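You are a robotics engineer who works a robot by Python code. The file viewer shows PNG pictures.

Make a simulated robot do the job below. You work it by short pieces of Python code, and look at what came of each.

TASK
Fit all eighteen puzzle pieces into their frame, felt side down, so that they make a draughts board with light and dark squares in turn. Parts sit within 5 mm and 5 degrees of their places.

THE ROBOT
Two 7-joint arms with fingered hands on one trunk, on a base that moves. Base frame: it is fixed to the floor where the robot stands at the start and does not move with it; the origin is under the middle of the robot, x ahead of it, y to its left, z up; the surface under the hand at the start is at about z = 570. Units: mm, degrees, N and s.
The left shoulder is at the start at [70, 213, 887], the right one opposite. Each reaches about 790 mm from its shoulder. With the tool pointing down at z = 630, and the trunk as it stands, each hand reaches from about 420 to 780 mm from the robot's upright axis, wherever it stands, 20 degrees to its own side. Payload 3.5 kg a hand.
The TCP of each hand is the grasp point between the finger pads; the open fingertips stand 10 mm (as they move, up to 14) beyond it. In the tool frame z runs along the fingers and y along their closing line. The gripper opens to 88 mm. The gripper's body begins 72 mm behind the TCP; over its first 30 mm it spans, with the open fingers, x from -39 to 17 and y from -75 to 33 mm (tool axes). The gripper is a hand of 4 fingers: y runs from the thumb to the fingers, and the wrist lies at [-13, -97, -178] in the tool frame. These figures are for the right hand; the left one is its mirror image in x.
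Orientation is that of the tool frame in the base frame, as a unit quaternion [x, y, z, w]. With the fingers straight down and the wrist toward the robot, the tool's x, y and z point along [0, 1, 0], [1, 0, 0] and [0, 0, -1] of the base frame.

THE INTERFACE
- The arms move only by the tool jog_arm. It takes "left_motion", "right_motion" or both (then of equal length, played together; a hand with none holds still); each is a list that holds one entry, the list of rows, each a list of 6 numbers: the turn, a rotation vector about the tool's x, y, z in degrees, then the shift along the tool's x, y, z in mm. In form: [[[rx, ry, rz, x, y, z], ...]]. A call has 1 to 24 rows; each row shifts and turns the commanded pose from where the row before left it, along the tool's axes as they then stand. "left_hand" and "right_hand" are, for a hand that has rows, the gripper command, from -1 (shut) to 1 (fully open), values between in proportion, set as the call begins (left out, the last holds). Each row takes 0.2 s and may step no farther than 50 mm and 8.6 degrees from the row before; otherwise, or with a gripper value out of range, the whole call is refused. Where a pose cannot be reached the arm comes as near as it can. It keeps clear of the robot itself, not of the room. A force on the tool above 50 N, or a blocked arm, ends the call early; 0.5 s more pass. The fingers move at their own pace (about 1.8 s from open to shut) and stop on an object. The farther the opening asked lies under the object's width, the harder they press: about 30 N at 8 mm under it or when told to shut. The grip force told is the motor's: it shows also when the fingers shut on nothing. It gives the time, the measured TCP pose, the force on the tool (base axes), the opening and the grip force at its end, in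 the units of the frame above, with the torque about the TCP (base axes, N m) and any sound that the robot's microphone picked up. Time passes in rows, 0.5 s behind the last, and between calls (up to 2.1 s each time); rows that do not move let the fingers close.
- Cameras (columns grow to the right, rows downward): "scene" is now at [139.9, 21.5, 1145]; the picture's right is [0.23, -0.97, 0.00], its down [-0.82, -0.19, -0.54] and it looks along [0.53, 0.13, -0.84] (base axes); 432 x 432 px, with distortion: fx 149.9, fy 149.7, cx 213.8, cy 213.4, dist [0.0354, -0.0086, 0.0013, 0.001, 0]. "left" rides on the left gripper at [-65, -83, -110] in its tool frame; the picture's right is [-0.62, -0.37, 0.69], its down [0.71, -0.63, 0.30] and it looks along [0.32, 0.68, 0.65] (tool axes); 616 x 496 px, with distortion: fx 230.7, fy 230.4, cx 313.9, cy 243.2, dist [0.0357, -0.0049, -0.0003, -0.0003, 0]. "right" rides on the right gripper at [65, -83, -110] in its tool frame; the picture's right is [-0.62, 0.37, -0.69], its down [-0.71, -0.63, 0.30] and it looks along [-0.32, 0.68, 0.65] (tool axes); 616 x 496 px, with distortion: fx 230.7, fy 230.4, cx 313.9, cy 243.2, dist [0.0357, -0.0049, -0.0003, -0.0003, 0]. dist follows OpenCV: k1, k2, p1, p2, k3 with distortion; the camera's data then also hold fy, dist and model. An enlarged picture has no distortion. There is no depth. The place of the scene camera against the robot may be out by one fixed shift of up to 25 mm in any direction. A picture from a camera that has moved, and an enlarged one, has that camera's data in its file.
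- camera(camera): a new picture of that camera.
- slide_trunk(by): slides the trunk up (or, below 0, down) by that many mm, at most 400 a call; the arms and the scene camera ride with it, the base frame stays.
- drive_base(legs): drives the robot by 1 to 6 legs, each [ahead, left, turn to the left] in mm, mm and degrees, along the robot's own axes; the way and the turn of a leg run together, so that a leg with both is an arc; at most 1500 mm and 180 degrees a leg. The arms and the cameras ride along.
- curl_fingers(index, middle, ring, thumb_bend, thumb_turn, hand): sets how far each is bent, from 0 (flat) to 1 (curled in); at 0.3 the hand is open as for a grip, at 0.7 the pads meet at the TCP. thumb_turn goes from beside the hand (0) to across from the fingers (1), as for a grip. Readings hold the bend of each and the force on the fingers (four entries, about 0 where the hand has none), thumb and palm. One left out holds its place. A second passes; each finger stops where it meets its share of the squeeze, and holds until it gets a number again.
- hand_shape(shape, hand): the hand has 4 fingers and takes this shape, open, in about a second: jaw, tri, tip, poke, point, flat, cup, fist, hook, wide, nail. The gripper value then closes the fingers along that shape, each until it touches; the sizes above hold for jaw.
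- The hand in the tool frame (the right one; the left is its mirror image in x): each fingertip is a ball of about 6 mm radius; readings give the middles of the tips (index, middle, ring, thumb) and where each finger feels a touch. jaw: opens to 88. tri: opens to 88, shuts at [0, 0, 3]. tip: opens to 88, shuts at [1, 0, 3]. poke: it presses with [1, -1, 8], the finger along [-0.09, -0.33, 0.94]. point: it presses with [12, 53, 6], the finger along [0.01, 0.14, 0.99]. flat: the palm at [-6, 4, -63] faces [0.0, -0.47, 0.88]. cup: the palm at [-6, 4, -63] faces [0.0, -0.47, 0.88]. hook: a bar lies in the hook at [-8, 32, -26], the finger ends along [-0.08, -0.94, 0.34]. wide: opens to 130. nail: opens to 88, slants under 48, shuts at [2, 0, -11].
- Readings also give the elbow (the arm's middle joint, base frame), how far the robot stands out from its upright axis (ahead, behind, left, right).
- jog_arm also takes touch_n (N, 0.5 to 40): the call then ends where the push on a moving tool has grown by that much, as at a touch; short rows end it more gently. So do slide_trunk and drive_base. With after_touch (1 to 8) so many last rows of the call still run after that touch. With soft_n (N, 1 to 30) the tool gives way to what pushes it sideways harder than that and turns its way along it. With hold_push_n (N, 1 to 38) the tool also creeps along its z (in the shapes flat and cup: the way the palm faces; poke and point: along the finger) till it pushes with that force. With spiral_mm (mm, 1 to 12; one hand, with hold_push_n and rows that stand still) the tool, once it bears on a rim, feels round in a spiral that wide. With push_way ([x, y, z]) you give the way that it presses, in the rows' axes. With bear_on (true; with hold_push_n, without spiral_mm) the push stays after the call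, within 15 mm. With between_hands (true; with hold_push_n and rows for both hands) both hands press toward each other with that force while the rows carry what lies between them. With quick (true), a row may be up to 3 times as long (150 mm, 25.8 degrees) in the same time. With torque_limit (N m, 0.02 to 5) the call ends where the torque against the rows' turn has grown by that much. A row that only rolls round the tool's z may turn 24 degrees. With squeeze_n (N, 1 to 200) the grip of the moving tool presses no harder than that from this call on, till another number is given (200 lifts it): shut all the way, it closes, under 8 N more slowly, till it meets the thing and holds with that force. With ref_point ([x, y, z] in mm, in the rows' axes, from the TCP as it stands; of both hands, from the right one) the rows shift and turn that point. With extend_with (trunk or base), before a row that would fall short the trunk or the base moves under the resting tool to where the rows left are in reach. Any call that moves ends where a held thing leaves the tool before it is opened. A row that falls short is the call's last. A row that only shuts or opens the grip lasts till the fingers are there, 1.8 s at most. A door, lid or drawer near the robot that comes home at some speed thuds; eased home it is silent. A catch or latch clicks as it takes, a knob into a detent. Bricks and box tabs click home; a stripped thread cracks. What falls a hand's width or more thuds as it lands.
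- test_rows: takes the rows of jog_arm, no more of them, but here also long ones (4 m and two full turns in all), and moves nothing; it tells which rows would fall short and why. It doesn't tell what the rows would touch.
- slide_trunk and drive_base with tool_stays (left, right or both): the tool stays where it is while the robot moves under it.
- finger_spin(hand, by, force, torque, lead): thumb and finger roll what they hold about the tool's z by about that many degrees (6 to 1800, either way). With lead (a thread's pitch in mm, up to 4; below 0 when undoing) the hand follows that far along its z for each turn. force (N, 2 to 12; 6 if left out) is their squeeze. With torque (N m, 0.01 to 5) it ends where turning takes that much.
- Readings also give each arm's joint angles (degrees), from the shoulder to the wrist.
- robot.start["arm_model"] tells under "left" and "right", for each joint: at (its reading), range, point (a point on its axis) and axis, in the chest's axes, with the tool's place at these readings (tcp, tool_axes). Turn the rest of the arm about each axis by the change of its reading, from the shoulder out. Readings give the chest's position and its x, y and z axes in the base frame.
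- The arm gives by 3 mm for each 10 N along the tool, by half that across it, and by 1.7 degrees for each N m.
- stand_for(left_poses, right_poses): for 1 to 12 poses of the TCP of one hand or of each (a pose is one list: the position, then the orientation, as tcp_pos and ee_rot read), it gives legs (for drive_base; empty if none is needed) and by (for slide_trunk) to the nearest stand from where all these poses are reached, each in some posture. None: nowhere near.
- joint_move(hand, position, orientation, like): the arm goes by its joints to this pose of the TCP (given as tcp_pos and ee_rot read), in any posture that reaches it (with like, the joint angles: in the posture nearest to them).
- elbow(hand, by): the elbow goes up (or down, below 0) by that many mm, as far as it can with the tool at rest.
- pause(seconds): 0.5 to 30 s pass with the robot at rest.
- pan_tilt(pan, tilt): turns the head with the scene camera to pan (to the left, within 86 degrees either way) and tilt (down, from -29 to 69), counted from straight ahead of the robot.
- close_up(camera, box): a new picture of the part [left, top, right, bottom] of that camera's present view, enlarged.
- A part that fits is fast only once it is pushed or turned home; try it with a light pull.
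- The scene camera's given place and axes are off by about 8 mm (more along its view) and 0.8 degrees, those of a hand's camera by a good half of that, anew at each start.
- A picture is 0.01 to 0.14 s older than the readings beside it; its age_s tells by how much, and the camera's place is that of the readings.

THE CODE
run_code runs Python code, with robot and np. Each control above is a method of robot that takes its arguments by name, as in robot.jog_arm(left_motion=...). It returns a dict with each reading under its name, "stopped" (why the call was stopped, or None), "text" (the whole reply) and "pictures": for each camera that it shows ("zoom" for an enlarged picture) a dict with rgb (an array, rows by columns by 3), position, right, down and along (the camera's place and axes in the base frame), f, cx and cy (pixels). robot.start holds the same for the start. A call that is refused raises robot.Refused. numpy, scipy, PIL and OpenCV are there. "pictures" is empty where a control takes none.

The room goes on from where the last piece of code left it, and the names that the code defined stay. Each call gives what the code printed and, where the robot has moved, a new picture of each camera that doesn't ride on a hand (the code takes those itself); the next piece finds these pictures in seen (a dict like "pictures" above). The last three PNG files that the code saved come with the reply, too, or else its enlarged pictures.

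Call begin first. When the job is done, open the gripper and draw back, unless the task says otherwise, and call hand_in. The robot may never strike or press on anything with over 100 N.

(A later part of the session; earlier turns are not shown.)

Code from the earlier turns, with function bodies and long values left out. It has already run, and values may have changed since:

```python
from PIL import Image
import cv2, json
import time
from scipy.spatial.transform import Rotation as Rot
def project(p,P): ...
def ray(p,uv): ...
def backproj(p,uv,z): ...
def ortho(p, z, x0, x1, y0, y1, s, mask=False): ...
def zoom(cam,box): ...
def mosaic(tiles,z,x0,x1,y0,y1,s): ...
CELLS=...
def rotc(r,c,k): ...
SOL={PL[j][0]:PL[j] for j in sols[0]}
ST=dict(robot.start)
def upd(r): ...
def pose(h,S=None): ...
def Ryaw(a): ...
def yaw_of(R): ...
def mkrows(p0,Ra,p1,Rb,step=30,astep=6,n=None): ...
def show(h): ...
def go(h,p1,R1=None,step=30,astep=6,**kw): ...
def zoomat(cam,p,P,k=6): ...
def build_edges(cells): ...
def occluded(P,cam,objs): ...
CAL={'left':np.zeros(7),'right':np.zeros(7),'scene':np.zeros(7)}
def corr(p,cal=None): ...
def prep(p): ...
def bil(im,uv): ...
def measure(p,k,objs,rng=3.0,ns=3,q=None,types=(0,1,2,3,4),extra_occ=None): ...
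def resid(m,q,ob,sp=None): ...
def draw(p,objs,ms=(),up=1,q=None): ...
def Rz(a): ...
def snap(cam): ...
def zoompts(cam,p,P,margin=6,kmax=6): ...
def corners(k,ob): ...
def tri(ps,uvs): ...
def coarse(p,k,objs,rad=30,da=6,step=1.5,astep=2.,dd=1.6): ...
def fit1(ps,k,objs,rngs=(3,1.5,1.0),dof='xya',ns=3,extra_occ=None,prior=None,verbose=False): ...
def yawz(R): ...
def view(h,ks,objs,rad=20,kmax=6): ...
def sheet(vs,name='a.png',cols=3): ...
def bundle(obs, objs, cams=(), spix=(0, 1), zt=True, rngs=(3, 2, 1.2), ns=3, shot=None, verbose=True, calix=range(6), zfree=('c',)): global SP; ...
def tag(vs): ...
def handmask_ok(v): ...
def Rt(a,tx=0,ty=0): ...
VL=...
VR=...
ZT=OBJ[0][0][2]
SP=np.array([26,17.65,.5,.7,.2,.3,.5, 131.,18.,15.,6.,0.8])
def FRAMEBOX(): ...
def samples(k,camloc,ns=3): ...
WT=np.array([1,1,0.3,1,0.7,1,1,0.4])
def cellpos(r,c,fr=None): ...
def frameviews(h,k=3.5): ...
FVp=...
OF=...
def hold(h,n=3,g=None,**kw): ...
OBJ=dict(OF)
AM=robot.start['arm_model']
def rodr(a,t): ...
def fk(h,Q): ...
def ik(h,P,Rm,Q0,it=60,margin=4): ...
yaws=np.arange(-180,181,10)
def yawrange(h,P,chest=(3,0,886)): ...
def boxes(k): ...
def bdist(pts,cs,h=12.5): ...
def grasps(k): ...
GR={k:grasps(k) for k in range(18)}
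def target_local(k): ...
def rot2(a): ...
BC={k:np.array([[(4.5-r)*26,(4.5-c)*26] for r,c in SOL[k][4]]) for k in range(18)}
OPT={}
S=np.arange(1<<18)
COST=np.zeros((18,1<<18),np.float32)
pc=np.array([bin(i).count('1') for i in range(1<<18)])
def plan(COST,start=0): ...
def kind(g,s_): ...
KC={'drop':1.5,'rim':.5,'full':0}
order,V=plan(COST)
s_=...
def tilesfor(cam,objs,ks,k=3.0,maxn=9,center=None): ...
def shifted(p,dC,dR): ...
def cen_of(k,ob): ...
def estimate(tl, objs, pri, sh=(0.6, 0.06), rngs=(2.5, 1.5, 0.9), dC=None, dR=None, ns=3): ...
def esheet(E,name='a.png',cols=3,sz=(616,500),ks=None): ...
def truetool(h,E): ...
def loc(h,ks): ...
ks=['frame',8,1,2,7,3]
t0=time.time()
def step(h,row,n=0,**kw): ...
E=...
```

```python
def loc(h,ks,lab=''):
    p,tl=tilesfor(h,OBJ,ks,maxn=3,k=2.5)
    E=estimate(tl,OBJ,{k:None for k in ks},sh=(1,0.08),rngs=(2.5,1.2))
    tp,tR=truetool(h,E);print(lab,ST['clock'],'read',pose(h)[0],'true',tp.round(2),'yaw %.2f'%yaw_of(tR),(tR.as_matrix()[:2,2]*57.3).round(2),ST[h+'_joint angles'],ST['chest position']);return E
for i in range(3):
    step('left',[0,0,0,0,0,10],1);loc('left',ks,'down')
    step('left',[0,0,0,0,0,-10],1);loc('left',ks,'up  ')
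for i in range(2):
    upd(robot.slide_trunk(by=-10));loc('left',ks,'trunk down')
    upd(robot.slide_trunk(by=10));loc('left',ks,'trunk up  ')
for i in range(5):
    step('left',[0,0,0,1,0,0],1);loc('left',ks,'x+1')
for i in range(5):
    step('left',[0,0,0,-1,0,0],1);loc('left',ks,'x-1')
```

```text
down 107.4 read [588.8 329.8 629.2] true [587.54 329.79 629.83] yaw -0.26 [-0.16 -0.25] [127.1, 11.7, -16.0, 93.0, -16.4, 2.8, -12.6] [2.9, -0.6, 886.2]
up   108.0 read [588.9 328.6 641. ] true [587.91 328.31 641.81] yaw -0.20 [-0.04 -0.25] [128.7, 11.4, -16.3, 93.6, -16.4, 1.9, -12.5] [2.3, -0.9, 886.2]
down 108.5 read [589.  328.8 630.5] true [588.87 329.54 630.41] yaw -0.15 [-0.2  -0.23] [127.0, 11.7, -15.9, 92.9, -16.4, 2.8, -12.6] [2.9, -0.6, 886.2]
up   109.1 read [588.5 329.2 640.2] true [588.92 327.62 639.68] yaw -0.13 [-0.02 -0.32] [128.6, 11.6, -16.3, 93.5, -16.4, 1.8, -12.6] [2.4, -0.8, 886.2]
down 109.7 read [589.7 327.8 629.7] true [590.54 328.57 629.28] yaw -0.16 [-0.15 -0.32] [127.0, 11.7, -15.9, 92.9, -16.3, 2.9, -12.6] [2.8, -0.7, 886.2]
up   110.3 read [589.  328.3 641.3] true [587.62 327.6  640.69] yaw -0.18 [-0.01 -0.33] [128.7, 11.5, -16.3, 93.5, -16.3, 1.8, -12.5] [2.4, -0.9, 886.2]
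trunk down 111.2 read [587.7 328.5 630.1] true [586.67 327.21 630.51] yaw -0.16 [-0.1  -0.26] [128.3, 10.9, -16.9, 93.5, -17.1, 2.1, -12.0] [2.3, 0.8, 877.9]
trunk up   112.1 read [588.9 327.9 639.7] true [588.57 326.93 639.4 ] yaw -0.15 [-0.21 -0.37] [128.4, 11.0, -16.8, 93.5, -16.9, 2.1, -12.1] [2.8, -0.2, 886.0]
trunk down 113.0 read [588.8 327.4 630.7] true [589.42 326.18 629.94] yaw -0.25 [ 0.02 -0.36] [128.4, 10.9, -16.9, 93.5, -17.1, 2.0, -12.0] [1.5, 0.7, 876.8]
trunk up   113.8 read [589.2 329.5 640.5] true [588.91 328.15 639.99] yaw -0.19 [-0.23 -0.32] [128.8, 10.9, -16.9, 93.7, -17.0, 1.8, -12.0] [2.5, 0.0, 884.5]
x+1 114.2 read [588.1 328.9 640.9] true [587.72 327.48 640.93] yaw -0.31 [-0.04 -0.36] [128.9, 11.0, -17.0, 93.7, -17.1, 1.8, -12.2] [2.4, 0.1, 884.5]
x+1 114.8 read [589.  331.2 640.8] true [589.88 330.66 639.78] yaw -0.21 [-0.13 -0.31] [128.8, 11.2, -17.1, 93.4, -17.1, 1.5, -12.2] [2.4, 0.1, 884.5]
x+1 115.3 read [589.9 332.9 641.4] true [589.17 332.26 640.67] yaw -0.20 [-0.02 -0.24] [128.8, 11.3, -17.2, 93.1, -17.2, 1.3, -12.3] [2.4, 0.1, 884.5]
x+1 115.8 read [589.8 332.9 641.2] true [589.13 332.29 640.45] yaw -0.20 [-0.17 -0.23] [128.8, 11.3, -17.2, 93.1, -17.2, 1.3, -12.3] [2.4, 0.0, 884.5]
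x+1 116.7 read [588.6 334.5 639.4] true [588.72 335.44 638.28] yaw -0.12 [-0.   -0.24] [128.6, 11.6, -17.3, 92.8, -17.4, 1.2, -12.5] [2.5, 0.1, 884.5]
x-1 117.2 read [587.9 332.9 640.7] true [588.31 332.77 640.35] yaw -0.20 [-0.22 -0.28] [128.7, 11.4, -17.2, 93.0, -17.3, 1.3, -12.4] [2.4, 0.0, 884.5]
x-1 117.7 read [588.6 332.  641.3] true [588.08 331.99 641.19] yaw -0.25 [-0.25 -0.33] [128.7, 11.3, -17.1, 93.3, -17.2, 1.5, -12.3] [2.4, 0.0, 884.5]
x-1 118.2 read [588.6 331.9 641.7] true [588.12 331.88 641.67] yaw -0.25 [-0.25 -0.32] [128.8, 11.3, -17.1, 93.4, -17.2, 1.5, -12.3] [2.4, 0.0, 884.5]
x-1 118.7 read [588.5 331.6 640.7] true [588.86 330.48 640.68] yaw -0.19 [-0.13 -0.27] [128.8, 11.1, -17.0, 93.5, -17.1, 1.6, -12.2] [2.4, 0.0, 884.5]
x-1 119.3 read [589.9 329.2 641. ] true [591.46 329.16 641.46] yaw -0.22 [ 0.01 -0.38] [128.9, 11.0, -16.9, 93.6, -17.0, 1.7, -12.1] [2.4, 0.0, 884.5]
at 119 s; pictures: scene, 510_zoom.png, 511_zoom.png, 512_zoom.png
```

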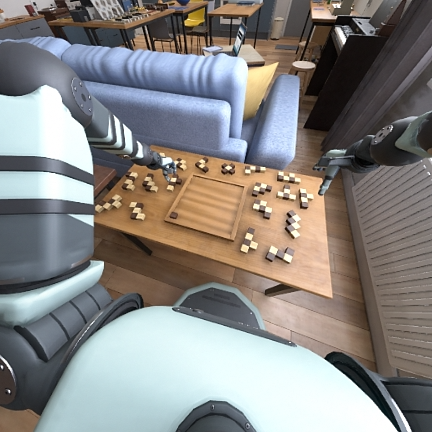

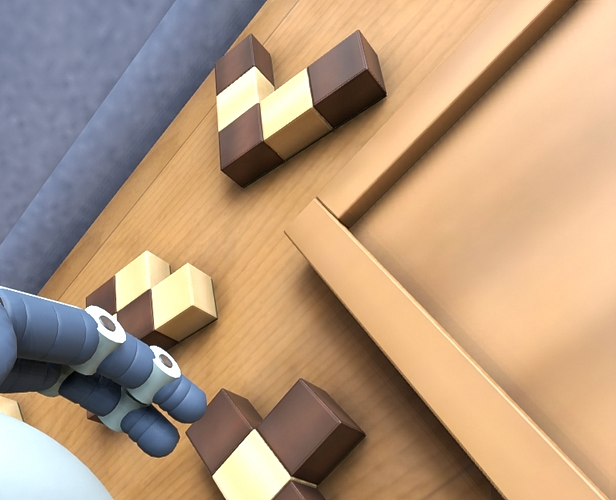

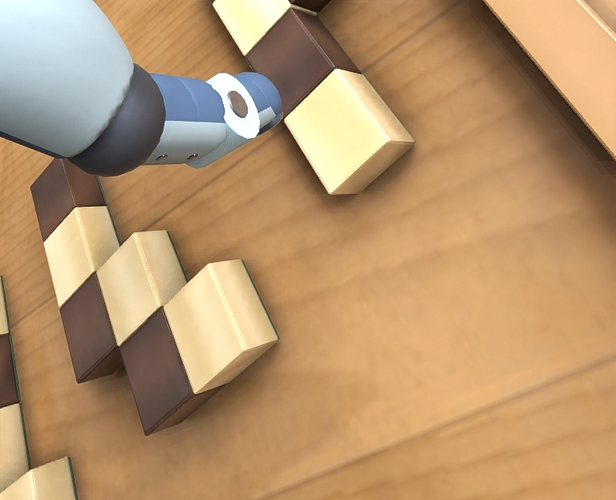

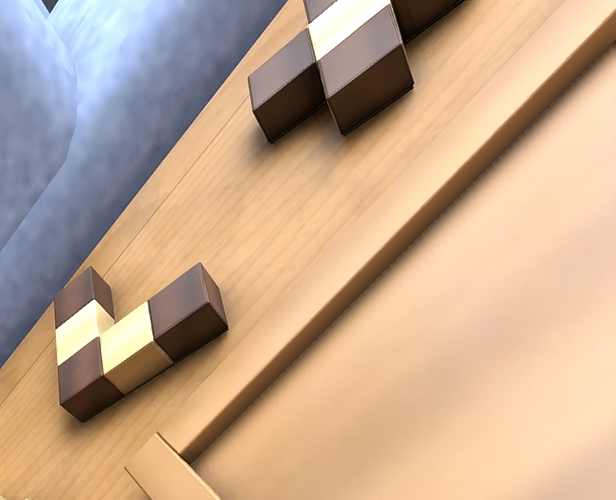

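```python
# camera mount in the tool frame, averaged over the calibration views
MOUNT={}
for h,VV in(('left',VL+FVp),('right',VR)):
    d={v['t']:v for v in VV};ts=[];rs=[]
    for v in d.values():
        p_=v['p'];tp,tR=v['tool'];M=np.stack([p_['right'],p_['down'],p_['along']],1)
        ts.append(tR.inv().apply(p_['position']-tp));rs.append((tR.inv()*Rot.from_matrix(M)).as_quat())
    print(h,np.mean(ts,0),np.std(ts,0));Rm=Rot.from_quat(rs).mean()
    print(np.degrees((Rot.from_quat(rs)*Rm.inv()).as_rotvec()).std(0))
    MOUNT[h]=(np.mean(ts,0)+Rm.apply(CAL[h][:3]),Rm*Rot.from_rotvec(np.radians(CAL[h][3:6])))
def truetool(h,E):
    q=shifted(E['tl'][0],E['dC'],E['dR']);Rc=Rot.from_matrix(np.stack([q['right'],q['down'],q['along']],1))
    R=Rc*MOUNT[h][1].inv();return q['position']-R.apply(MOUNT[h][0]),R
def loc(h,ks,lab=''):
    p,tl=tilesfor(h,OBJ,ks,maxn=3,k=2.5)
    E=estimate(tl,OBJ,{k:None for k in ks},sh=(1,0.08),rngs=(2.5,1.2))
    tp,tR=truetool(h,E);print(lab,ST['clock'],'read',pose(h)[0],'true',tp.round(2),'yaw %.2f'%yaw_of(tR),(tR.as_matrix()[:2,2]*57.3).round(2),E['dC'].round(2));return E
for i in range(2):
    step('left',[0,0,0,0,0,10],1);loc('left',ks,'down')
    step('left',[0,0,0,0,0,-10],1);loc('left',ks,'up  ')
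for i in range(3):
    step('left',[0,0,0,.3,0,0],1);loc('left',ks,'x+.3')
for i in range(3):
    step('left',[0,0,0,-.3,0,0],1);loc('left',ks,'x-.3')
for i in range(3):
    step('left',[0,0,0,0,.3,0],1);loc('left',ks,'y+.3')
for i in range(3):
    step('left',[0,0,0,0,-.3,0],1);loc('left',ks,'y-.3')
for i in range(3):
    step('left',[0,0,.3,0,0,0],1);loc('left',ks,'rz+.3')
for i in range(3):
    step('left',[0,0,-.3,0,0,0],1);loc('left',ks,'rz-.3')
Image.fromarray(np.zeros((8,8,3),np.uint8)).save('a.png')
```

```text
left [ -64.252  -83.678 -109.363] [0.679 0.907 1.199]
[0.069 0.062 0.061]
right [  65.949  -82.454 -109.768] [0.697 0.721 1.007]
[0.079 0.083 0.084]
down 119.9 read [589.7 329.4 629.1] true [589.2  328.19 630.53] yaw -0.24 [-0.09 -0.27] [-0.27 -0.49 -0.38]
up   120.8 read [589.3 329.6 639.9] true [589.48 328.35 640.49] yaw -0.22 [-0.11 -0.27] [-0.43 -0.57  0.01]
down 121.4 read [588.6 329.7 629.2] true [588.78 329.06 629.93] yaw -0.25 [-0.06 -0.28] [-0.36 -1.1  -0.81]
up   122.0 read [588.1 329.4 640.8] true [589.26 329.16 640.65] yaw -0.23 [-0.09 -0.27] [ 0.6  -0.65  0.94]
x+.3 122.5 read [588.  329.4 640.7] true [589.21 329.16 640.65] yaw -0.24 [-0.1  -0.26] [ 0.67 -0.64  0.96]
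x+.3 123.0 read [588.1 329.4 640.8] true [589.26 329.15 640.67] yaw -0.24 [-0.08 -0.27] [ 0.68 -0.63  0.86]
x+.3 123.5 read [588.3 328.6 639.7] true [589.15 329.09 640.01] yaw -0.24 [-0.09 -0.26] [-0.23 -0.51  0.1 ]
x-.3 124.0 read [588.2 328.6 639.6] true [589.07 329.04 639.81] yaw -0.23 [-0.09 -0.27] [-0.2  -0.55  0.  ]
x-.3 124.5 read [588.2 328.6 639.6] true [589.08 329.05 639.82] yaw -0.23 [-0.09 -0.27] [-0.19 -0.54  0.02]
x-.3 125.0 read [588.4 328.1 639.5] true [589.13 327.91 639.97] yaw -0.22 [-0.08 -0.27] [ 1.07 -0.21 -0.16]
y+.3 125.5 read [589.  327.5 641.5] true [589.94 328.05 640.31] yaw -0.24 [-0.08 -0.25] [ 0.54 -2.17  0.77]
y+.3 126.3 read [590.7 327.9 640.8] true [590.76 328.17 640.34] yaw -0.25 [-0.11 -0.3 ] [-0.28 -2.24 -0.8 ]
y+.3 126.8 read [590.6 327.9 641. ] true [590.56 328.09 640.55] yaw -0.24 [-0.11 -0.29] [-0.38 -2.35 -0.81]
y-.3 127.3 read [590.6 327.8 641.1] true [590.59 328.07 640.6 ] yaw -0.25 [-0.09 -0.28] [-0.38 -2.29 -0.88]
y-.3 128.0 read [589.6 328.3 640.2] true [589.72 327.8  640.13] yaw -0.23 [-0.08 -0.26] [ 0.04 -0.53 -1.11]
y-.3 128.5 read [589.7 328.3 640.4] true [589.84 327.77 640.28] yaw -0.24 [-0.08 -0.26] [ 0.04 -0.54 -1.06]
rz+.3 129.0 read [589.2 328.6 640.1] true [589.35 328.64 640.34] yaw -0.73 [-0.14 -0.24] [ 0.24 -0.27 -0.32]
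rz+.3 129.5 read [589.3 328.6 640.1] true [589.44 328.7  640.42] yaw -0.75 [-0.14 -0.27] [ 0.2  -0.14 -0.31]
rz+.3 130.0 read [589.1 328.4 640.3] true [589.24 328.44 640.64] yaw -1.24 [-0.18 -0.28] [-0.05 -0.36  0.47]
rz-.3 130.5 read [589.1 328.5 640.3] true [589.22 328.6  640.6 ] yaw -1.25 [-0.2  -0.28] [-0.06 -0.29  0.45]
rz-.3 131.0 read [588.8 328.5 640.4] true [588.97 328.55 640.71] yaw -0.69 [-0.26 -0.29] [ 1.02 -1.02 -1.13]
rz-.3 131.5 read [589.2 328.  640.4] true [589.86 328.82 640.8 ] yaw -0.21 [ 0.14 -0.21] [ 0.59 -0.74 -1.31]
at 132 s; pictures: scene, a.png
```

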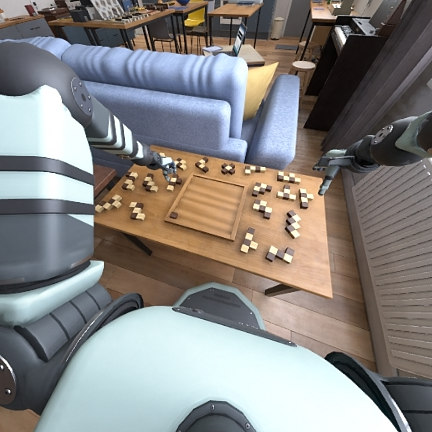

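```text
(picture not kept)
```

```python
go('left',[500,380,780],Ryaw(0))
p=snap('scene');q=corr(p)
im=ortho(q,0,-100,1000,-800,900,0.8);im2=ortho(q,ZT,100,1100,-700,1000,0.8)
def grid(im,x1,y1,s,st=100):
    im=im.copy()
    for x in range(int(x1//st*st),int(x1-im.shape[0]/s),-st):
        cv2.line(im,(0,int((x1-x)*s)),(im.shape[1],int((x1-x)*s)),(0,255,0),1);cv2.putText(im,str(x),(2,int((x1-x)*s)+14),0,.5,(255,255,0),1)
    for y in range(int(y1//st*st),int(y1-im.shape[1]/s),-st):
        cv2.line(im,(int((y1-y)*s),0),(int((y1-y)*s),im.shape[0]),(0,255,0),1);cv2.putText(im,str(y),(int((y1-y)*s)+2,30),0,.5,(255,255,0),1)
    return im
Image.fromarray(grid(im,1000,900,.8)).save('a.png');Image.fromarray(grid(im2,1100,1000,.8)).save('b.png')
Image.fromarray(np.concatenate([zoom('scene',[90,200,230,340])['rgb'],zoom('scene',[210,220,350,360])['rgb']],1)).resize((1728,864)).save('c.png')
```

```text
at 133 s; pictures: scene, a.png, b.png, c.png
```

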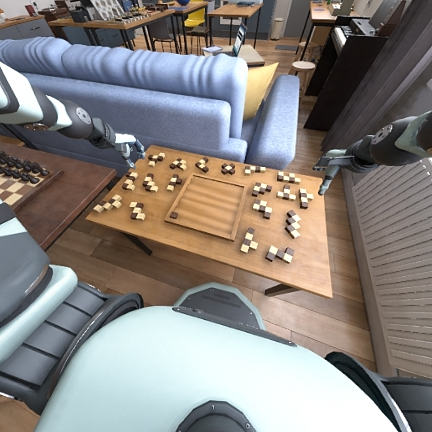

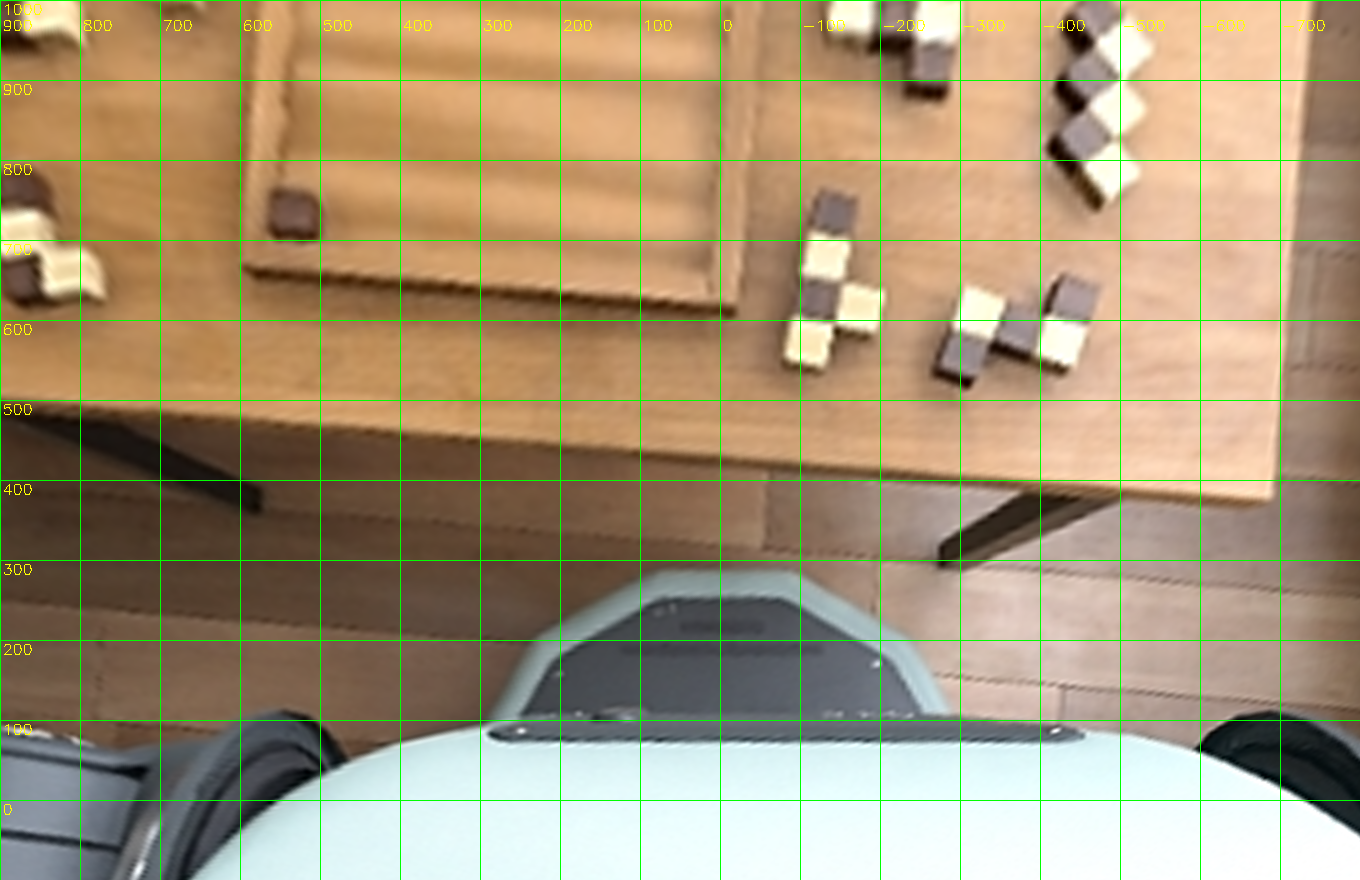

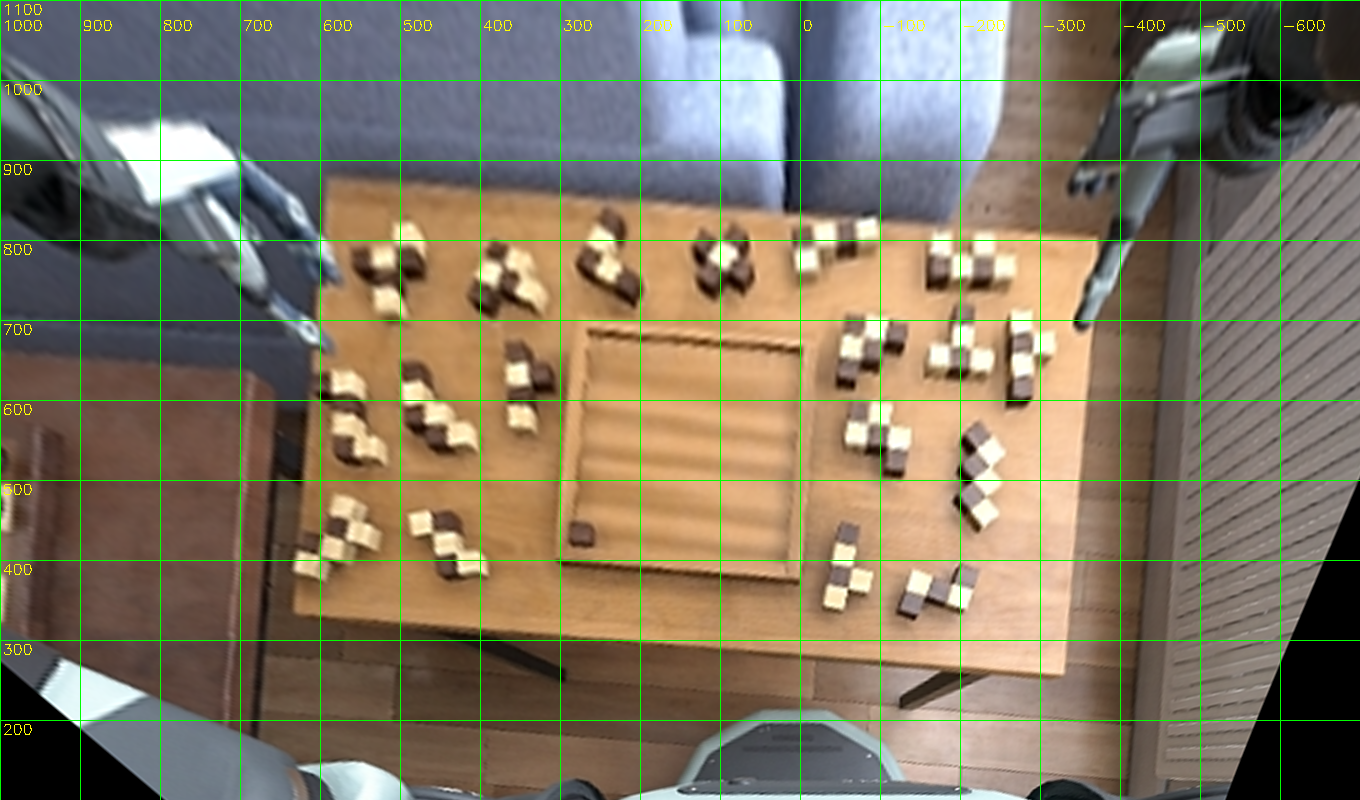

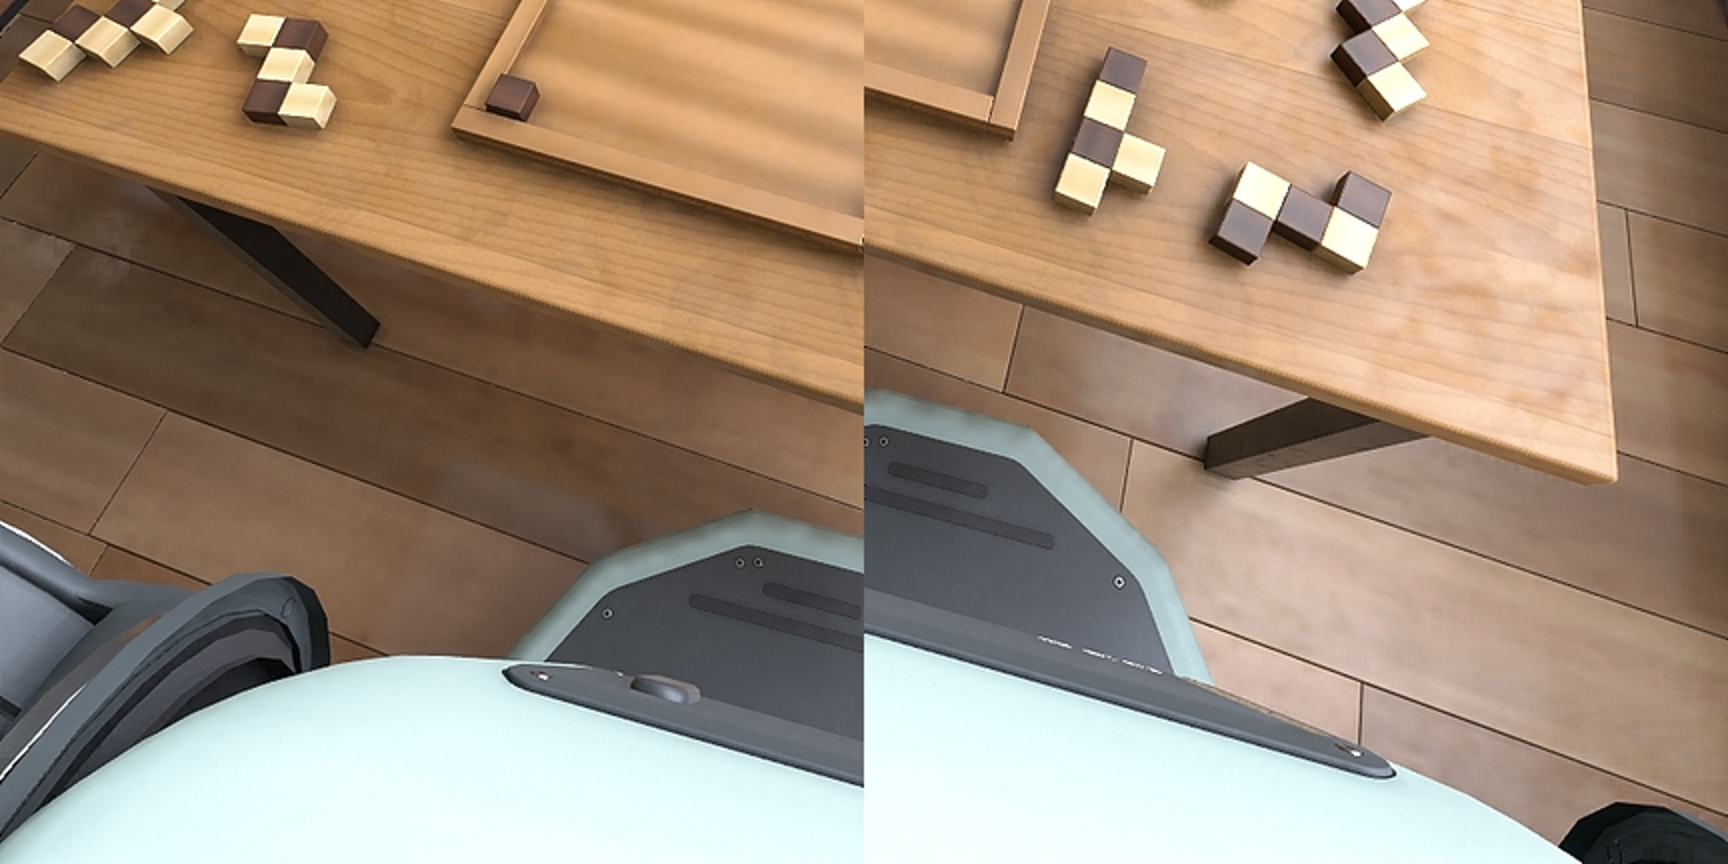

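```python
def longrows(h,wps,start=None):
    p0,Ra=start or pose(h);rows=[]
    for p1,Rb in wps:
        rows+=mkrows(p0,Ra,np.array(p1,float),Rb,n=1);p0,Ra=np.array(p1,float),Rb
    return rows
def test(h,wps):
    r=robot.test_rows(**{h+'_motion':[longrows(h,wps)]});return r
for h in('left','right'):
  for P in([450,50,600],[600,50,600],[450,220,600],[600,220,600]):
    for sg in(1,-1):
        r=test(h,[(P,Ryaw(sg*a)) for a in range(0,181,15)])
        print(h,P,sg,r['text'][:330].replace('\n',' | '))
print(r.keys())
```

```text
left [450, 50, 600] 1 left hand would fall short: row 7, 8, 9, 10, 11, 12, 13 (row 7: the arm would meet the robot's body; short by 1.0 mm and 7.0 degrees; another posture of the arm reaches the last pose; with extend_with the robot looks for a place from which the rows are in reach) | left fingertips at the last pose, as now bent (base frame): [[425.0
left [450, 50, 600] -1 every row is in reach | left fingertips at the last pose, as now bent (base frame): [[425.0, 58.0, 596.0], [425.0, 44.0, 596.0], [458.0, 30.0, 645.0], [478.0, 51.0, 596.0]]
left [600, 50, 600] 1 left hand would fall short: row 5, 6, 7, 8, 9, 10, 11, 12, 13 (row 5: joint 2, 5 at its end (1 is at the shoulder); short by 1.0 mm and 4.0 degrees; no clear posture reaches the last pose from here; it does with the base 200.0 mm ahead and 0.0 to the left; with extend_with the robot looks for a place from which the rows are in r
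left [600, 50, 600] -1 left hand would fall short: row 9, 10, 11, 12, 13 (row 9: the arm is stretched; short by 1.0 mm and 9.0 degrees; no clear posture reaches the last pose from here; it does with the base 200.0 mm ahead and 0.0 to the left; with extend_with the robot looks for a place from which the rows are in reach) | left fingertips at the last po
left [450, 220, 600] 1 every row is in reach | left fingertips at the last pose, as now bent (base frame): [[425.0, 228.0, 597.0], [425.0, 214.0, 597.0], [457.0, 200.0, 646.0], [478.0, 221.0, 597.0]]
left [450, 220, 600] -1 every row is in reach | left fingertips at the last pose, as now bent (base frame): [[425.0, 228.0, 597.0], [425.0, 214.0, 597.0], [457.0, 200.0, 646.0], [478.0, 221.0, 597.0]]
left [600, 220, 600] 1 left hand would fall short: row 10, 11, 12, 13 (row 10: the arm is stretched; short by 2.0 mm and 9.0 degrees; no clear posture reaches the last pose from here; it does with the base 100.0 mm ahead and 0.0 to the left; it does with the tool turned by [0.0, -30.0, 0.0] degrees about the base axes; with extend_with the robot looks
left [600, 220, 600] -1 left hand would fall short: row 9, 10, 11, 12, 13 (row 9: the arm is stretched; short by 2.0 mm and 10.0 degrees; no clear posture reaches the last pose from here; it does with the base 100.0 mm ahead and 0.0 to the left; it does with the tool turned by [0.0, -30.0, 0.0] degrees about the base axes; with extend_with the robot lo
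right [450, 50, 600] 1 every row is in reach | right fingertips at the last pose, as now bent (base frame): [[398.0, 46.0, 599.0], [397.0, 60.0, 598.0], [397.0, 74.0, 601.0], [497.0, 51.0, 600.0]]
right [450, 50, 600] -1 right hand would fall short: row 4, 5, 6, 7, 8, 9, 10, 11, 12, 13 (row 4: the arm would meet the robot's body; short by 0.0 mm and 12.0 degrees; another posture of the arm reaches the last pose; with extend_with the robot looks for a place from which the rows are in reach) | right fingertips at the last pose, as now bent (base fra
right [600, 50, 600] 1 right hand would fall short: row 8, 9, 10, 11, 12, 13 (row 8: the arm is stretched; short by 1.0 mm and 4.0 degrees; no clear posture reaches the last pose from here; it does with the base 200.0 mm ahead and 0.0 to the left; with extend_with the robot looks for a place from which the rows are in reach) | right fingertips at the la
right [600, 50, 600] -1 right hand would fall short: row 4, 5, 6, 7, 8, 9, 10, 11, 12, 13 (row 4: the arm would meet the robot's body; short by 0.0 mm and 6.0 degrees; no clear posture reaches the last pose from here; it does with the base 200.0 mm ahead and 0.0 to the left; with extend_with the robot looks for a place from which the rows are in reach)
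right [450, 220, 600] 1 right hand would fall short: row 1, 2, 9, 10, 11, 12, 13 (row 1: joint 2, 5 at its end (1 is at the shoulder); short by 61.0 mm and 1.0 degrees; no clear posture reaches the last pose from here; it does with the base 141.0 mm ahead and 141.0 to the left; with extend_with the robot looks for a place from which the rows are in rea
right [450, 220, 600] -1 right hand would fall short: row 1, 2, 3, 4, 5, 6, 7, 8, 9, 10, 11, 12, 13 (row 1: joint 2, 5 at its end (1 is at the shoulder); short by 61.0 mm and 1.0 degrees; no clear posture reaches the last pose from here; it does with the base 141.0 mm ahead and 141.0 to the left; with extend_with the robot looks for a place from which t
right [600, 220, 600] 1 right hand would fall short: row 1, 2, 3, 4, 5, 6, 7, 8, 9, 10, 11, 12, 13 (row 1: the arm would meet the robot's body; short by 74.0 mm and 0.0 degrees; no clear posture reaches the last pose from here; it does with the base 212.0 mm ahead and 212.0 to the left; with extend_with the robot looks for a place from which the rows a
right [600, 220, 600] -1 right hand would fall short: row 1, 2, 3, 4, 5, 6, 7, 8, 9, 10, 11, 12, 13 (row 1: the arm would meet the robot's body; short by 74.0 mm and 0.0 degrees; no clear posture reaches the last pose from here; it does with the base 212.0 mm ahead and 212.0 to the left; with extend_with the robot looks for a place from which the rows a
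dict_keys(['stopped', 'text', 'right hand would fall short', 'right fingertips at the last pose, as now bent (base frame)', 'pictures'])
at 133 s; pictures: scene
```

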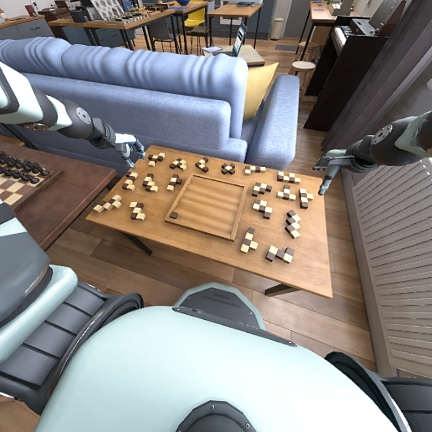

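```python
go('left',[570,300,650],Ryaw(-20))
def tt(h='left',ks=('frame',8,1,2,3)):
    p,tl=tilesfor(h,OBJ,ks,maxn=2,k=2.2)
    E=estimate(tl,OBJ,{k:None for k in ks},sh=(1,0.08),rngs=(2.5,1.2))
    tp,tR=truetool(h,E);return np.array([*tp,yaw_of(tR),*(tR.as_matrix()[:2,2]*57.3)])
def rows_(h,rows,**kw):return upd(robot.jog_arm(**{h+'_motion':[[[float(x) for x in r] for r in rows]]},**kw))
for nm,rows,kw in [('1x5',[[0,0,0,0,0,5]],{}),('5x1',[[0,0,0,0,0,1]]*5,{}),('2x2.5 touch',[[0,0,0,0,0,2.5]]*2,dict(touch_n=2))]:
    print(nm);X=[]
    for i in range(4):
        rows_('left',rows,**kw);a=tt();rows_('left',rows,**kw);b=tt()
        rows_('left',[[0,0,0,0,0,-10]])
        print(a.round(2),b.round(2))
Image.fromarray(np.zeros((8,8,3),np.uint8)).save('a.png')
```

```text
1x5
[571.92 300.58 644.87 -19.43  -0.3    0.5 ] [571.94 300.51 639.6  -19.42  -0.39   0.5 ]
[571.58 300.41 645.14 -19.41  -0.34   0.5 ] [571.3  300.26 640.3  -19.43  -0.34   0.5 ]
[572.09 301.07 645.57 -19.41  -0.28   0.5 ] [572.63 300.85 640.83 -19.44  -0.31   0.51]
[571.14 300.39 646.09 -19.42  -0.35   0.51] [570.81 301.38 639.8  -19.46  -0.35   0.46]
5x1
[570.42 301.67 646.08 -19.41  -0.32   0.49] [571.11 301.2  640.47 -19.44  -0.35   0.45]
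[571.08 300.99 645.18 -19.42  -0.33   0.49] [570.36 300.74 639.95 -19.43  -0.41   0.49]
[570.88 300.64 645.21 -19.42  -0.34   0.49] [571.19 300.64 639.69 -19.43  -0.43   0.47]
[571.26 301.33 645.39 -19.43  -0.31   0.5 ] [571.   301.17 639.64 -19.42  -0.37   0.46]
2x2.5 touch
[571.37 301.13 645.3  -19.41  -0.35   0.51] [571.18 299.89 639.79 -19.42  -0.39   0.48]
[571.5  300.42 645.22 -19.42  -0.31   0.52] [570.84 300.86 639.98 -19.43  -0.41   0.46]
[571.62 300.66 645.58 -19.43  -0.32   0.49] [571.   301.36 640.11 -19.44  -0.35   0.48]
[571.6  300.41 645.84 -19.43  -0.3    0.5 ] [570.74 300.57 639.48 -19.45  -0.32   0.47]
at 163 s; pictures: scene, a.png
```

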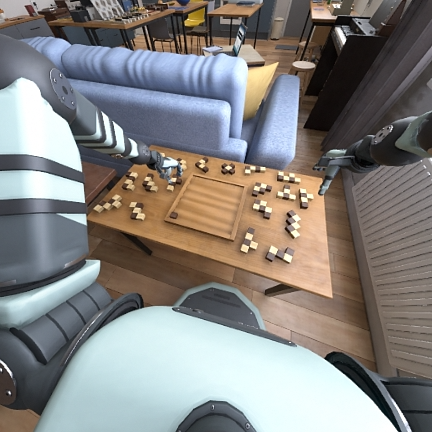

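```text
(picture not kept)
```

```python
PLACED=[]
def target_pose(k,fr=None):
    fr=fr or OBJ['frame'];t,a=target_local(k)
    return fr[1].apply([*t,SP[10]])+fr[0],fr[1]*Rz(a)
def wrap(a):return (a+180)%360-180
def toolat(ob,g,depth):
    return ob[1].apply([*g['c'],SP[1]+0.3-depth+3.0])+ob[0],yawz(ob[1])+g['ang']
def pickclear(k,g,ob=None,others=None):
    ob=ob or OBJ[k];u=np.array([np.cos(np.radians(g['ang'])),np.sin(np.radians(g['ang']))])
    T=np.concatenate([g['tips'][:3],g['tips'][:3]+np.array([-u,u,u])*6])
    W=ob[1].apply(np.c_[T,np.zeros(6)])+ob[0];d=99
    for j in (range(18) if others is None else others):
        if j!=k:d=min(d,bdist(OBJ[j][1].inv().apply(W-OBJ[j][0])[:,:2],boxes(j)))
    L=OBJ['frame'][1].inv().apply(W-OBJ['frame'][0])[:,:2]
    if ob[0][2]<ZT+5:d=min(d,bdist(L,np.zeros((1,2)),148))
    return d-6
# comfort map of the left arm (right = mirror): feasibility over x,y,yaw with margins
XS=np.arange(280,761,40);YS=np.arange(-160,641,40);YW=np.arange(-180,181,15)
t0=time.time()
GX,GY=np.meshgrid(XS,YS,indexing='ij');Pg=np.stack([GX.ravel(),GY.ravel(),np.full(GX.size,600)],1)-np.array([3,0,886])
FE=np.zeros((len(Pg),len(YW)),bool);i0=len(YW)//2
Q0,e=ik('left',Pg,np.tile(Ryaw(0).as_matrix(),(len(Pg),1,1)),np.tile([130,10,-35,95,-35,-5,-10.],(len(Pg),1)),it=60,margin=8)
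FE[:,i0]=(e<1)&(Q0[:,3]>22)
for sg in(1,-1):
    Q=Q0.copy();ok=np.ones(len(Pg),bool)
    for i in range(i0+sg,i0+sg*(i0+1),sg):
        Q,e=ik('left',Pg,np.tile(Ryaw(YW[i]).as_matrix(),(len(Pg),1,1)),Q,it=40,margin=8)
        FE[:,i]=(e<1)&(Q[:,3]>22)
FE=FE.reshape(len(XS),len(YS),len(YW))
for i,x in enumerate(XS):
    for j,y in enumerate(YS):
        FE[i,j]&=YW<=np.interp(y,[-160,-50,50,150,220],[-30,20,55,100,180])
        if np.hypot(x,y)<400:FE[i,j]=False
from scipy.interpolate import RegularGridInterpolator as RGI
FEI=RGI((XS,YS,YW),FE.astype(float),bounds_error=False,fill_value=0)
def feas(h,P,a,B):
    sg=1 if h=='left' else -1
    return float(FEI([P[0]-B[0],sg*(P[1]-B[1]),sg*a])[0])
STANDS=[(0,0),(0,100),(0,200),(110,20),(110,100),(110,200),(-60,0),(-60,100),(-60,200)]
def options(k,s_,top=4,ob=None,others=None):
    ob=ob or OBJ[k];out=[];tg=target_pose(k)
    alts=[tg]
    gs=sorted(GR[k],key=lambda g:g['cost']+KC[kind(g,s_)]);seen_=set()
    for g in gs:
        key=(g['ang'],kind(g,s_),g['w'],tuple((g['c']/13).round()))
        if key in seen_:continue
        cl=pickclear(k,g,ob,others)
        if cl<2:continue
        seen_.add(key)
        P0,a0=toolat(ob,g,5);P1,a1=toolat(tg,g,5);a0=wrap(a0);a1=wrap(a1)
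        for h in('left','right'):
            s0=[B for B in STANDS if feas(h,P0,a0,B)>.85];s1=[B for B in STANDS if feas(h,P1,a1,B)>.85]
            if s0 and s1:out.append(dict(g=g,h=h,kind=kind(g,s_),a0=a0,a1=a1,s0=s0,s1=s1,cl=cl,P0=P0,P1=P1,cost=g['cost']+KC[kind(g,s_)]+0.3*(max(abs(a0),abs(a1))/150)**4))
    out.sort(key=lambda o:o['cost']);return out[:top]
def prop(o):
    g=o['g'];both=[B for B in o['s0'] if B in o['s1']]
    print('  ',o['h'],o['kind'],'cost %.2f'%o['cost'],'w',g['w'],'m %.1f'%g['m'],'off %.0f %.0f'%(g['off'],g['offy']),'yaw %.0f->%.0f'%(o['a0'],o['a1']),'cl %.0f'%o['cl'],'both',both if both else (o['s0'],o['s1']))
s_=0
for k in order:
    print(k)
    for o in options(k,s_,2,others=[j for j in range(18) if not s_>>j&1]):prop(o)
    s_|=1<<k
print(time.time()-t0)
```

```text
3
   left full cost 0.41 w 77 m 3.2 off 0 0 yaw -35->-5 cl 39 both [(110, 20), (110, 100)]
   left full cost 1.78 w 25 m 1.2 off -28 0 yaw -35->-5 cl 60 both [(110, 20), (110, 100)]
8
   left rim cost 0.62 w 51 m 5.5 off 5 8 yaw 93->-95 cl 8 both [(0, 0)]
   right rim cost 0.62 w 51 m 5.5 off 5 8 yaw 93->-95 cl 8 both ([(110, 200)], [(0, 200)])
11
   right full cost 0.11 w 51 m 6.0 off -8 -4 yaw 81->85 cl 9 both [(110, 20), (110, 100), (110, 200)]
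   right full cost 0.36 w 51 m 3.5 off -16 -4 yaw 81->85 cl 9 both [(110, 20), (110, 100), (110, 200)]
10
   left full cost 0.11 w 25 m 3.0 off -4 0 yaw -84->-5 cl 62 both [(0, 0), (0, 100), (0, 200), (110, 20), (110, 100), (-60, 0), (-60, 100)]
   left full cost 0.56 w 51 m 3.5 off -19 13 yaw -84->-5 cl 32 both [(0, 0), (0, 100), (0, 200), (110, 20), (110, 100), (110, 200), (-60, 100)]
5
13
   right rim cost 0.74 w 51 m 3.2 off -10 -8 yaw -89->85 cl 7 both [(110, 20), (110, 100), (110, 200)]
   right rim cost 0.77 w 25 m 3.0 off -12 -5 yaw 91->-95 cl 5 both ([(110, 20), (110, 100)], [(110, 200)])
9
   left drop cost 1.83 w 51 m 3.2 off -13 -9 yaw 76->-95 cl 93 both [(110, 20)]
   left drop cost 2.06 w 51 m 3.7 off 17 17 yaw 76->-95 cl 64 both [(110, 20), (110, 100)]
15
   right full cost 0.33 w 51 m 3.2 off -13 -13 yaw -51->-5 cl 59 both [(0, 100), (0, 200), (-60, 100), (-60, 200)]
   right full cost 0.58 w 51 m 3.5 off -20 -13 yaw -51->-5 cl 54 both [(0, 100), (0, 200), (-60, 100), (-60, 200)]
6
   left full cost 0.11 w 25 m 5.7 off 7 0 yaw -90->-95 cl 43 both [(110, 100), (110, 200)]
   left drop cost 1.55 w 25 m 12.7 off 0 0 yaw -90->-95 cl 42 both [(110, 100), (110, 200)]
7
   left drop cost 2.46 w 25 m 2.7 off -25 17 yaw -86->-95 cl 91 both [(110, 100), (110, 200)]
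   left drop cost 2.47 w 51 m 1.2 off 2 4 yaw -86->-95 cl 93 both [(0, 200), (110, 20), (110, 100), (110, 200)]
16
   left rim cost 1.05 w 25 m 3.7 off -20 5 yaw -102->-5 cl 21 both [(0, 100), (-60, 0), (-60, 100)]
   right rim cost 1.05 w 25 m 3.7 off -20 5 yaw -102->-5 cl 21 both [(0, 200), (-60, 100), (-60, 200)]
12
   right rim cost 1.21 w 77 m 3.2 off -16 0 yaw 85->-5 cl 57 both ([(110, 20), (110, 100), (110, 200)], [(0, 200), (-60, 200)])
   right rim cost 1.74 w 77 m 3.2 off 16 0 yaw -95->175 cl 64 both ([(110, 20), (110, 100), (110, 200)], [(0, 200)])
1
   left drop cost 1.93 w 77 m 6.5 off -0 9 yaw 67->-95 cl 36 both ([(110, 20), (110, 100)], [(0, 0), (0, 100), (0, 200), (-60, 0), (-60, 100), (-60, 200)])
   left drop cost 1.96 w 51 m 3.0 off 18 -4 yaw 67->-95 cl 44 both ([(110, 20), (110, 100)], [(0, 0), (0, 100), (0, 200), (-60, 0), (-60, 100), (-60, 200)])
17
   right full cost 0.08 w 25 m 3.0 off -4 0 yaw -19->-5 cl 93 both [(-60, 200)]
   right full cost 0.53 w 51 m 3.5 off -19 13 yaw -19->-5 cl 93 both [(-60, 200)]
4
   right rim cost 0.55 w 25 m 12.0 off -0 -5 yaw 7->85 cl 93 both [(110, 100), (110, 200)]
   right rim cost 0.55 w 25 m 14.0 off 2 -5 yaw 7->85 cl 93 both [(110, 100), (110, 200)]
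2
   left drop cost 1.94 w 25 m 3.7 off 14 16 yaw -30->-95 cl 31 both [(110, 20), (110, 100), (110, 200)]
   left drop cost 2.00 w 25 m 6.7 off 17 16 yaw -30->-95 cl 29 both [(110, 20), (110, 100), (110, 200)]
14
   right rim cost 0.58 w 51 m 6.2 off -3 -9 yaw -6->85 cl 65 both [(0, 100), (0, 200), (-60, 200)]
   left drop cost 1.62 w 51 m 10.2 off -7 -9 yaw -6->85 cl 61 both [(0, 0)]
0
   left drop cost 2.10 w 25 m 2.7 off -20 -4 yaw 93->-5 cl 93 both ([(110, 100), (110, 200)], [(0, 0), (0, 100), (0, 200), (-60, 0), (-60, 100), (-60, 200)])
   left drop cost 2.17 w 77 m 4.7 off -9 17 yaw 3->-95 cl 93 both ([(110, 20), (110, 100), (110, 200)], [(0, 0), (0, 100), (0, 200), (-60, 0), (-60, 100), (-60, 200)])
4.578694581985474
at 163 s; pictures: none, as the robot has not moved
```

```python
def feas_any(h,P,a):
    sg=1 if h=='left' else -1;B=np.array(STANDS)
    return (FEI(np.c_[P[0]-B[:,0],sg*(P[1]-B[:,1]),np.full(len(B),sg*a)])>.85).any()
def annotate(k):
    tg=target_pose(k)
    for g in GR[k]:
        P0,a0=toolat(OBJ[k],g,5);P1,a1=toolat(tg,g,5);a0=wrap(a0);a1=wrap(a1)
        pl=[h for h in('left','right') if feas_any(h,P1,a1)]
        di=[h for h in pl if feas_any(h,P0,a0)] if pickclear(k,g,others=[j for j in range(18) if j not in PLACED])>2 else []
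        g['extra']=(99 if not pl else 0.5 if not di else 0)+(0.5 if abs(a1)>150 else 0);g['pl']=pl;g['di']=di
def replan():
    global COST
    s0=sum(1<<k for k in PLACED)
    for k in range(18):
        if k in PLACED:continue
        annotate(k);d={}
        for g in GR[k]:
            key=(g['blk'],g['rim'],g['fix']);c=g['cost']+g['extra']
            if key not in d or c<d[key][0]:d[key]=(c,g)
        c=np.full(1<<18,99.)
        for cc,g in d.values():c=np.minimum(c,cc+np.where(((S&g['blk'])!=0)|g['fix'],1.5,0.5 if g['rim'] else 0))
        COST[k]=c
    order,V=plan(COST,s0);s_=s0;print(order,V[s0])
    print('next:',{k:round(float(COST[k][s0]+V[s0|1<<k]-V[s0]),2) for k in range(18) if k not in PLACED})
    for k in order:
        g=min(GR[k],key=lambda g:g['cost']+g['extra']+KC[kind(g,s_)]);t,a=target_local(k)
        print(k,kind(g,s_),'w',g['w'],'m',round(g['m'],1),'off',round(g['off']),round(g['offy']),'ang',(g['ang']+a)%360,'rc',(4.5-(rot2(a)@g['c']+t)/26).round(1),round(g['cost'],2),g['pl'],g['di']);s_|=1<<k
    return order
order=replan()
```

```text
[1, 3, 8, 12, 0, 13, 15, 7, 11, 9, 10, 5, 6, 16, 17, 4, 2, 14] 14.549096949398518
next: {0: 0.15, 1: 0.0, 2: 0.81, 3: 0.0, 4: 0.61, 5: 0.48, 6: 1.14, 7: 1.54, 8: 0.0, 9: 1.2, 10: 0.45, 11: 0.03, 12: 0.37, 13: 0.68, 14: 0.5, 15: 0.15, 16: 0.83, 17: 0.33}
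1 rim w 77 m 6.5 off 0 9 ang 270 rc [8.2 1. ] 0.39 ['left'] ['left']
3 full w 77 m 3.2 off 0 0 ang 0 rc [4. 8.] 0.41 ['left', 'right'] ['left']
8 rim w 51 m 5.5 off 5 8 ang 270 rc [6.8 8.5] 0.07 ['left', 'right'] ['left', 'right']
12 full w 25 m 3.7 off 14 0 ang 0 rc [8.  4.2] 0.28 ['left', 'right'] ['right']
0 full w 77 m 4.7 off -9 17 ang 270 rc [5.8 3. ] 0.62 ['left'] ['left']
13 rim w 51 m 3.2 off -10 -8 ang 90 rc [2.  8.5] 0.21 ['right'] ['right']
15 full w 51 m 3.2 off -13 -13 ang 0 rc [7.5 7. ] 0.33 ['left', 'right'] ['right']
7 full w 77 m 3.2 off -17 -22 ang 0 rc [4. 6.] 0.97 ['left', 'right'] ['left']
11 full w 51 m 6.0 off -8 -4 ang 90 rc [1.  5.5] 0.07 ['right'] ['right']
9 drop w 51 m 3.2 off -13 -9 ang 270 rc [1.  7.5] 0.28 ['left'] ['left']
10 full w 25 m 3.0 off -4 0 ang 0 rc [1.  2.8] 0.08 ['left', 'right'] ['left']
5 full w 25 m 5.0 off 7 -9 ang 90 rc [3.1 3. ] 0.11 ['right'] []
6 drop w 25 m 12.7 off 0 0 ang 270 rc [4.5 5. ] 0.0 ['left'] ['left']
16 drop w 51 m 3.2 off 10 -8 ang 0 rc [8.5 6. ] 0.21 ['left', 'right'] ['left', 'right']
17 full w 25 m 3.0 off -4 0 ang 0 rc [4.  0.8] 0.08 ['left', 'right'] ['right']
4 rim w 25 m 12.0 off 0 -5 ang 90 rc [1.8 0. ] 0.01 ['left', 'right'] ['right']
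2 drop w 25 m 3.7 off 14 16 ang 270 rc [1.2 1. ] 0.4 ['left'] ['left']
14 drop w 51 m 6.2 off -3 -9 ang 90 rc [6.1 0.5] 0.05 ['left', 'right'] ['right']
at 163 s; pictures: none, as the robot has not moved
```

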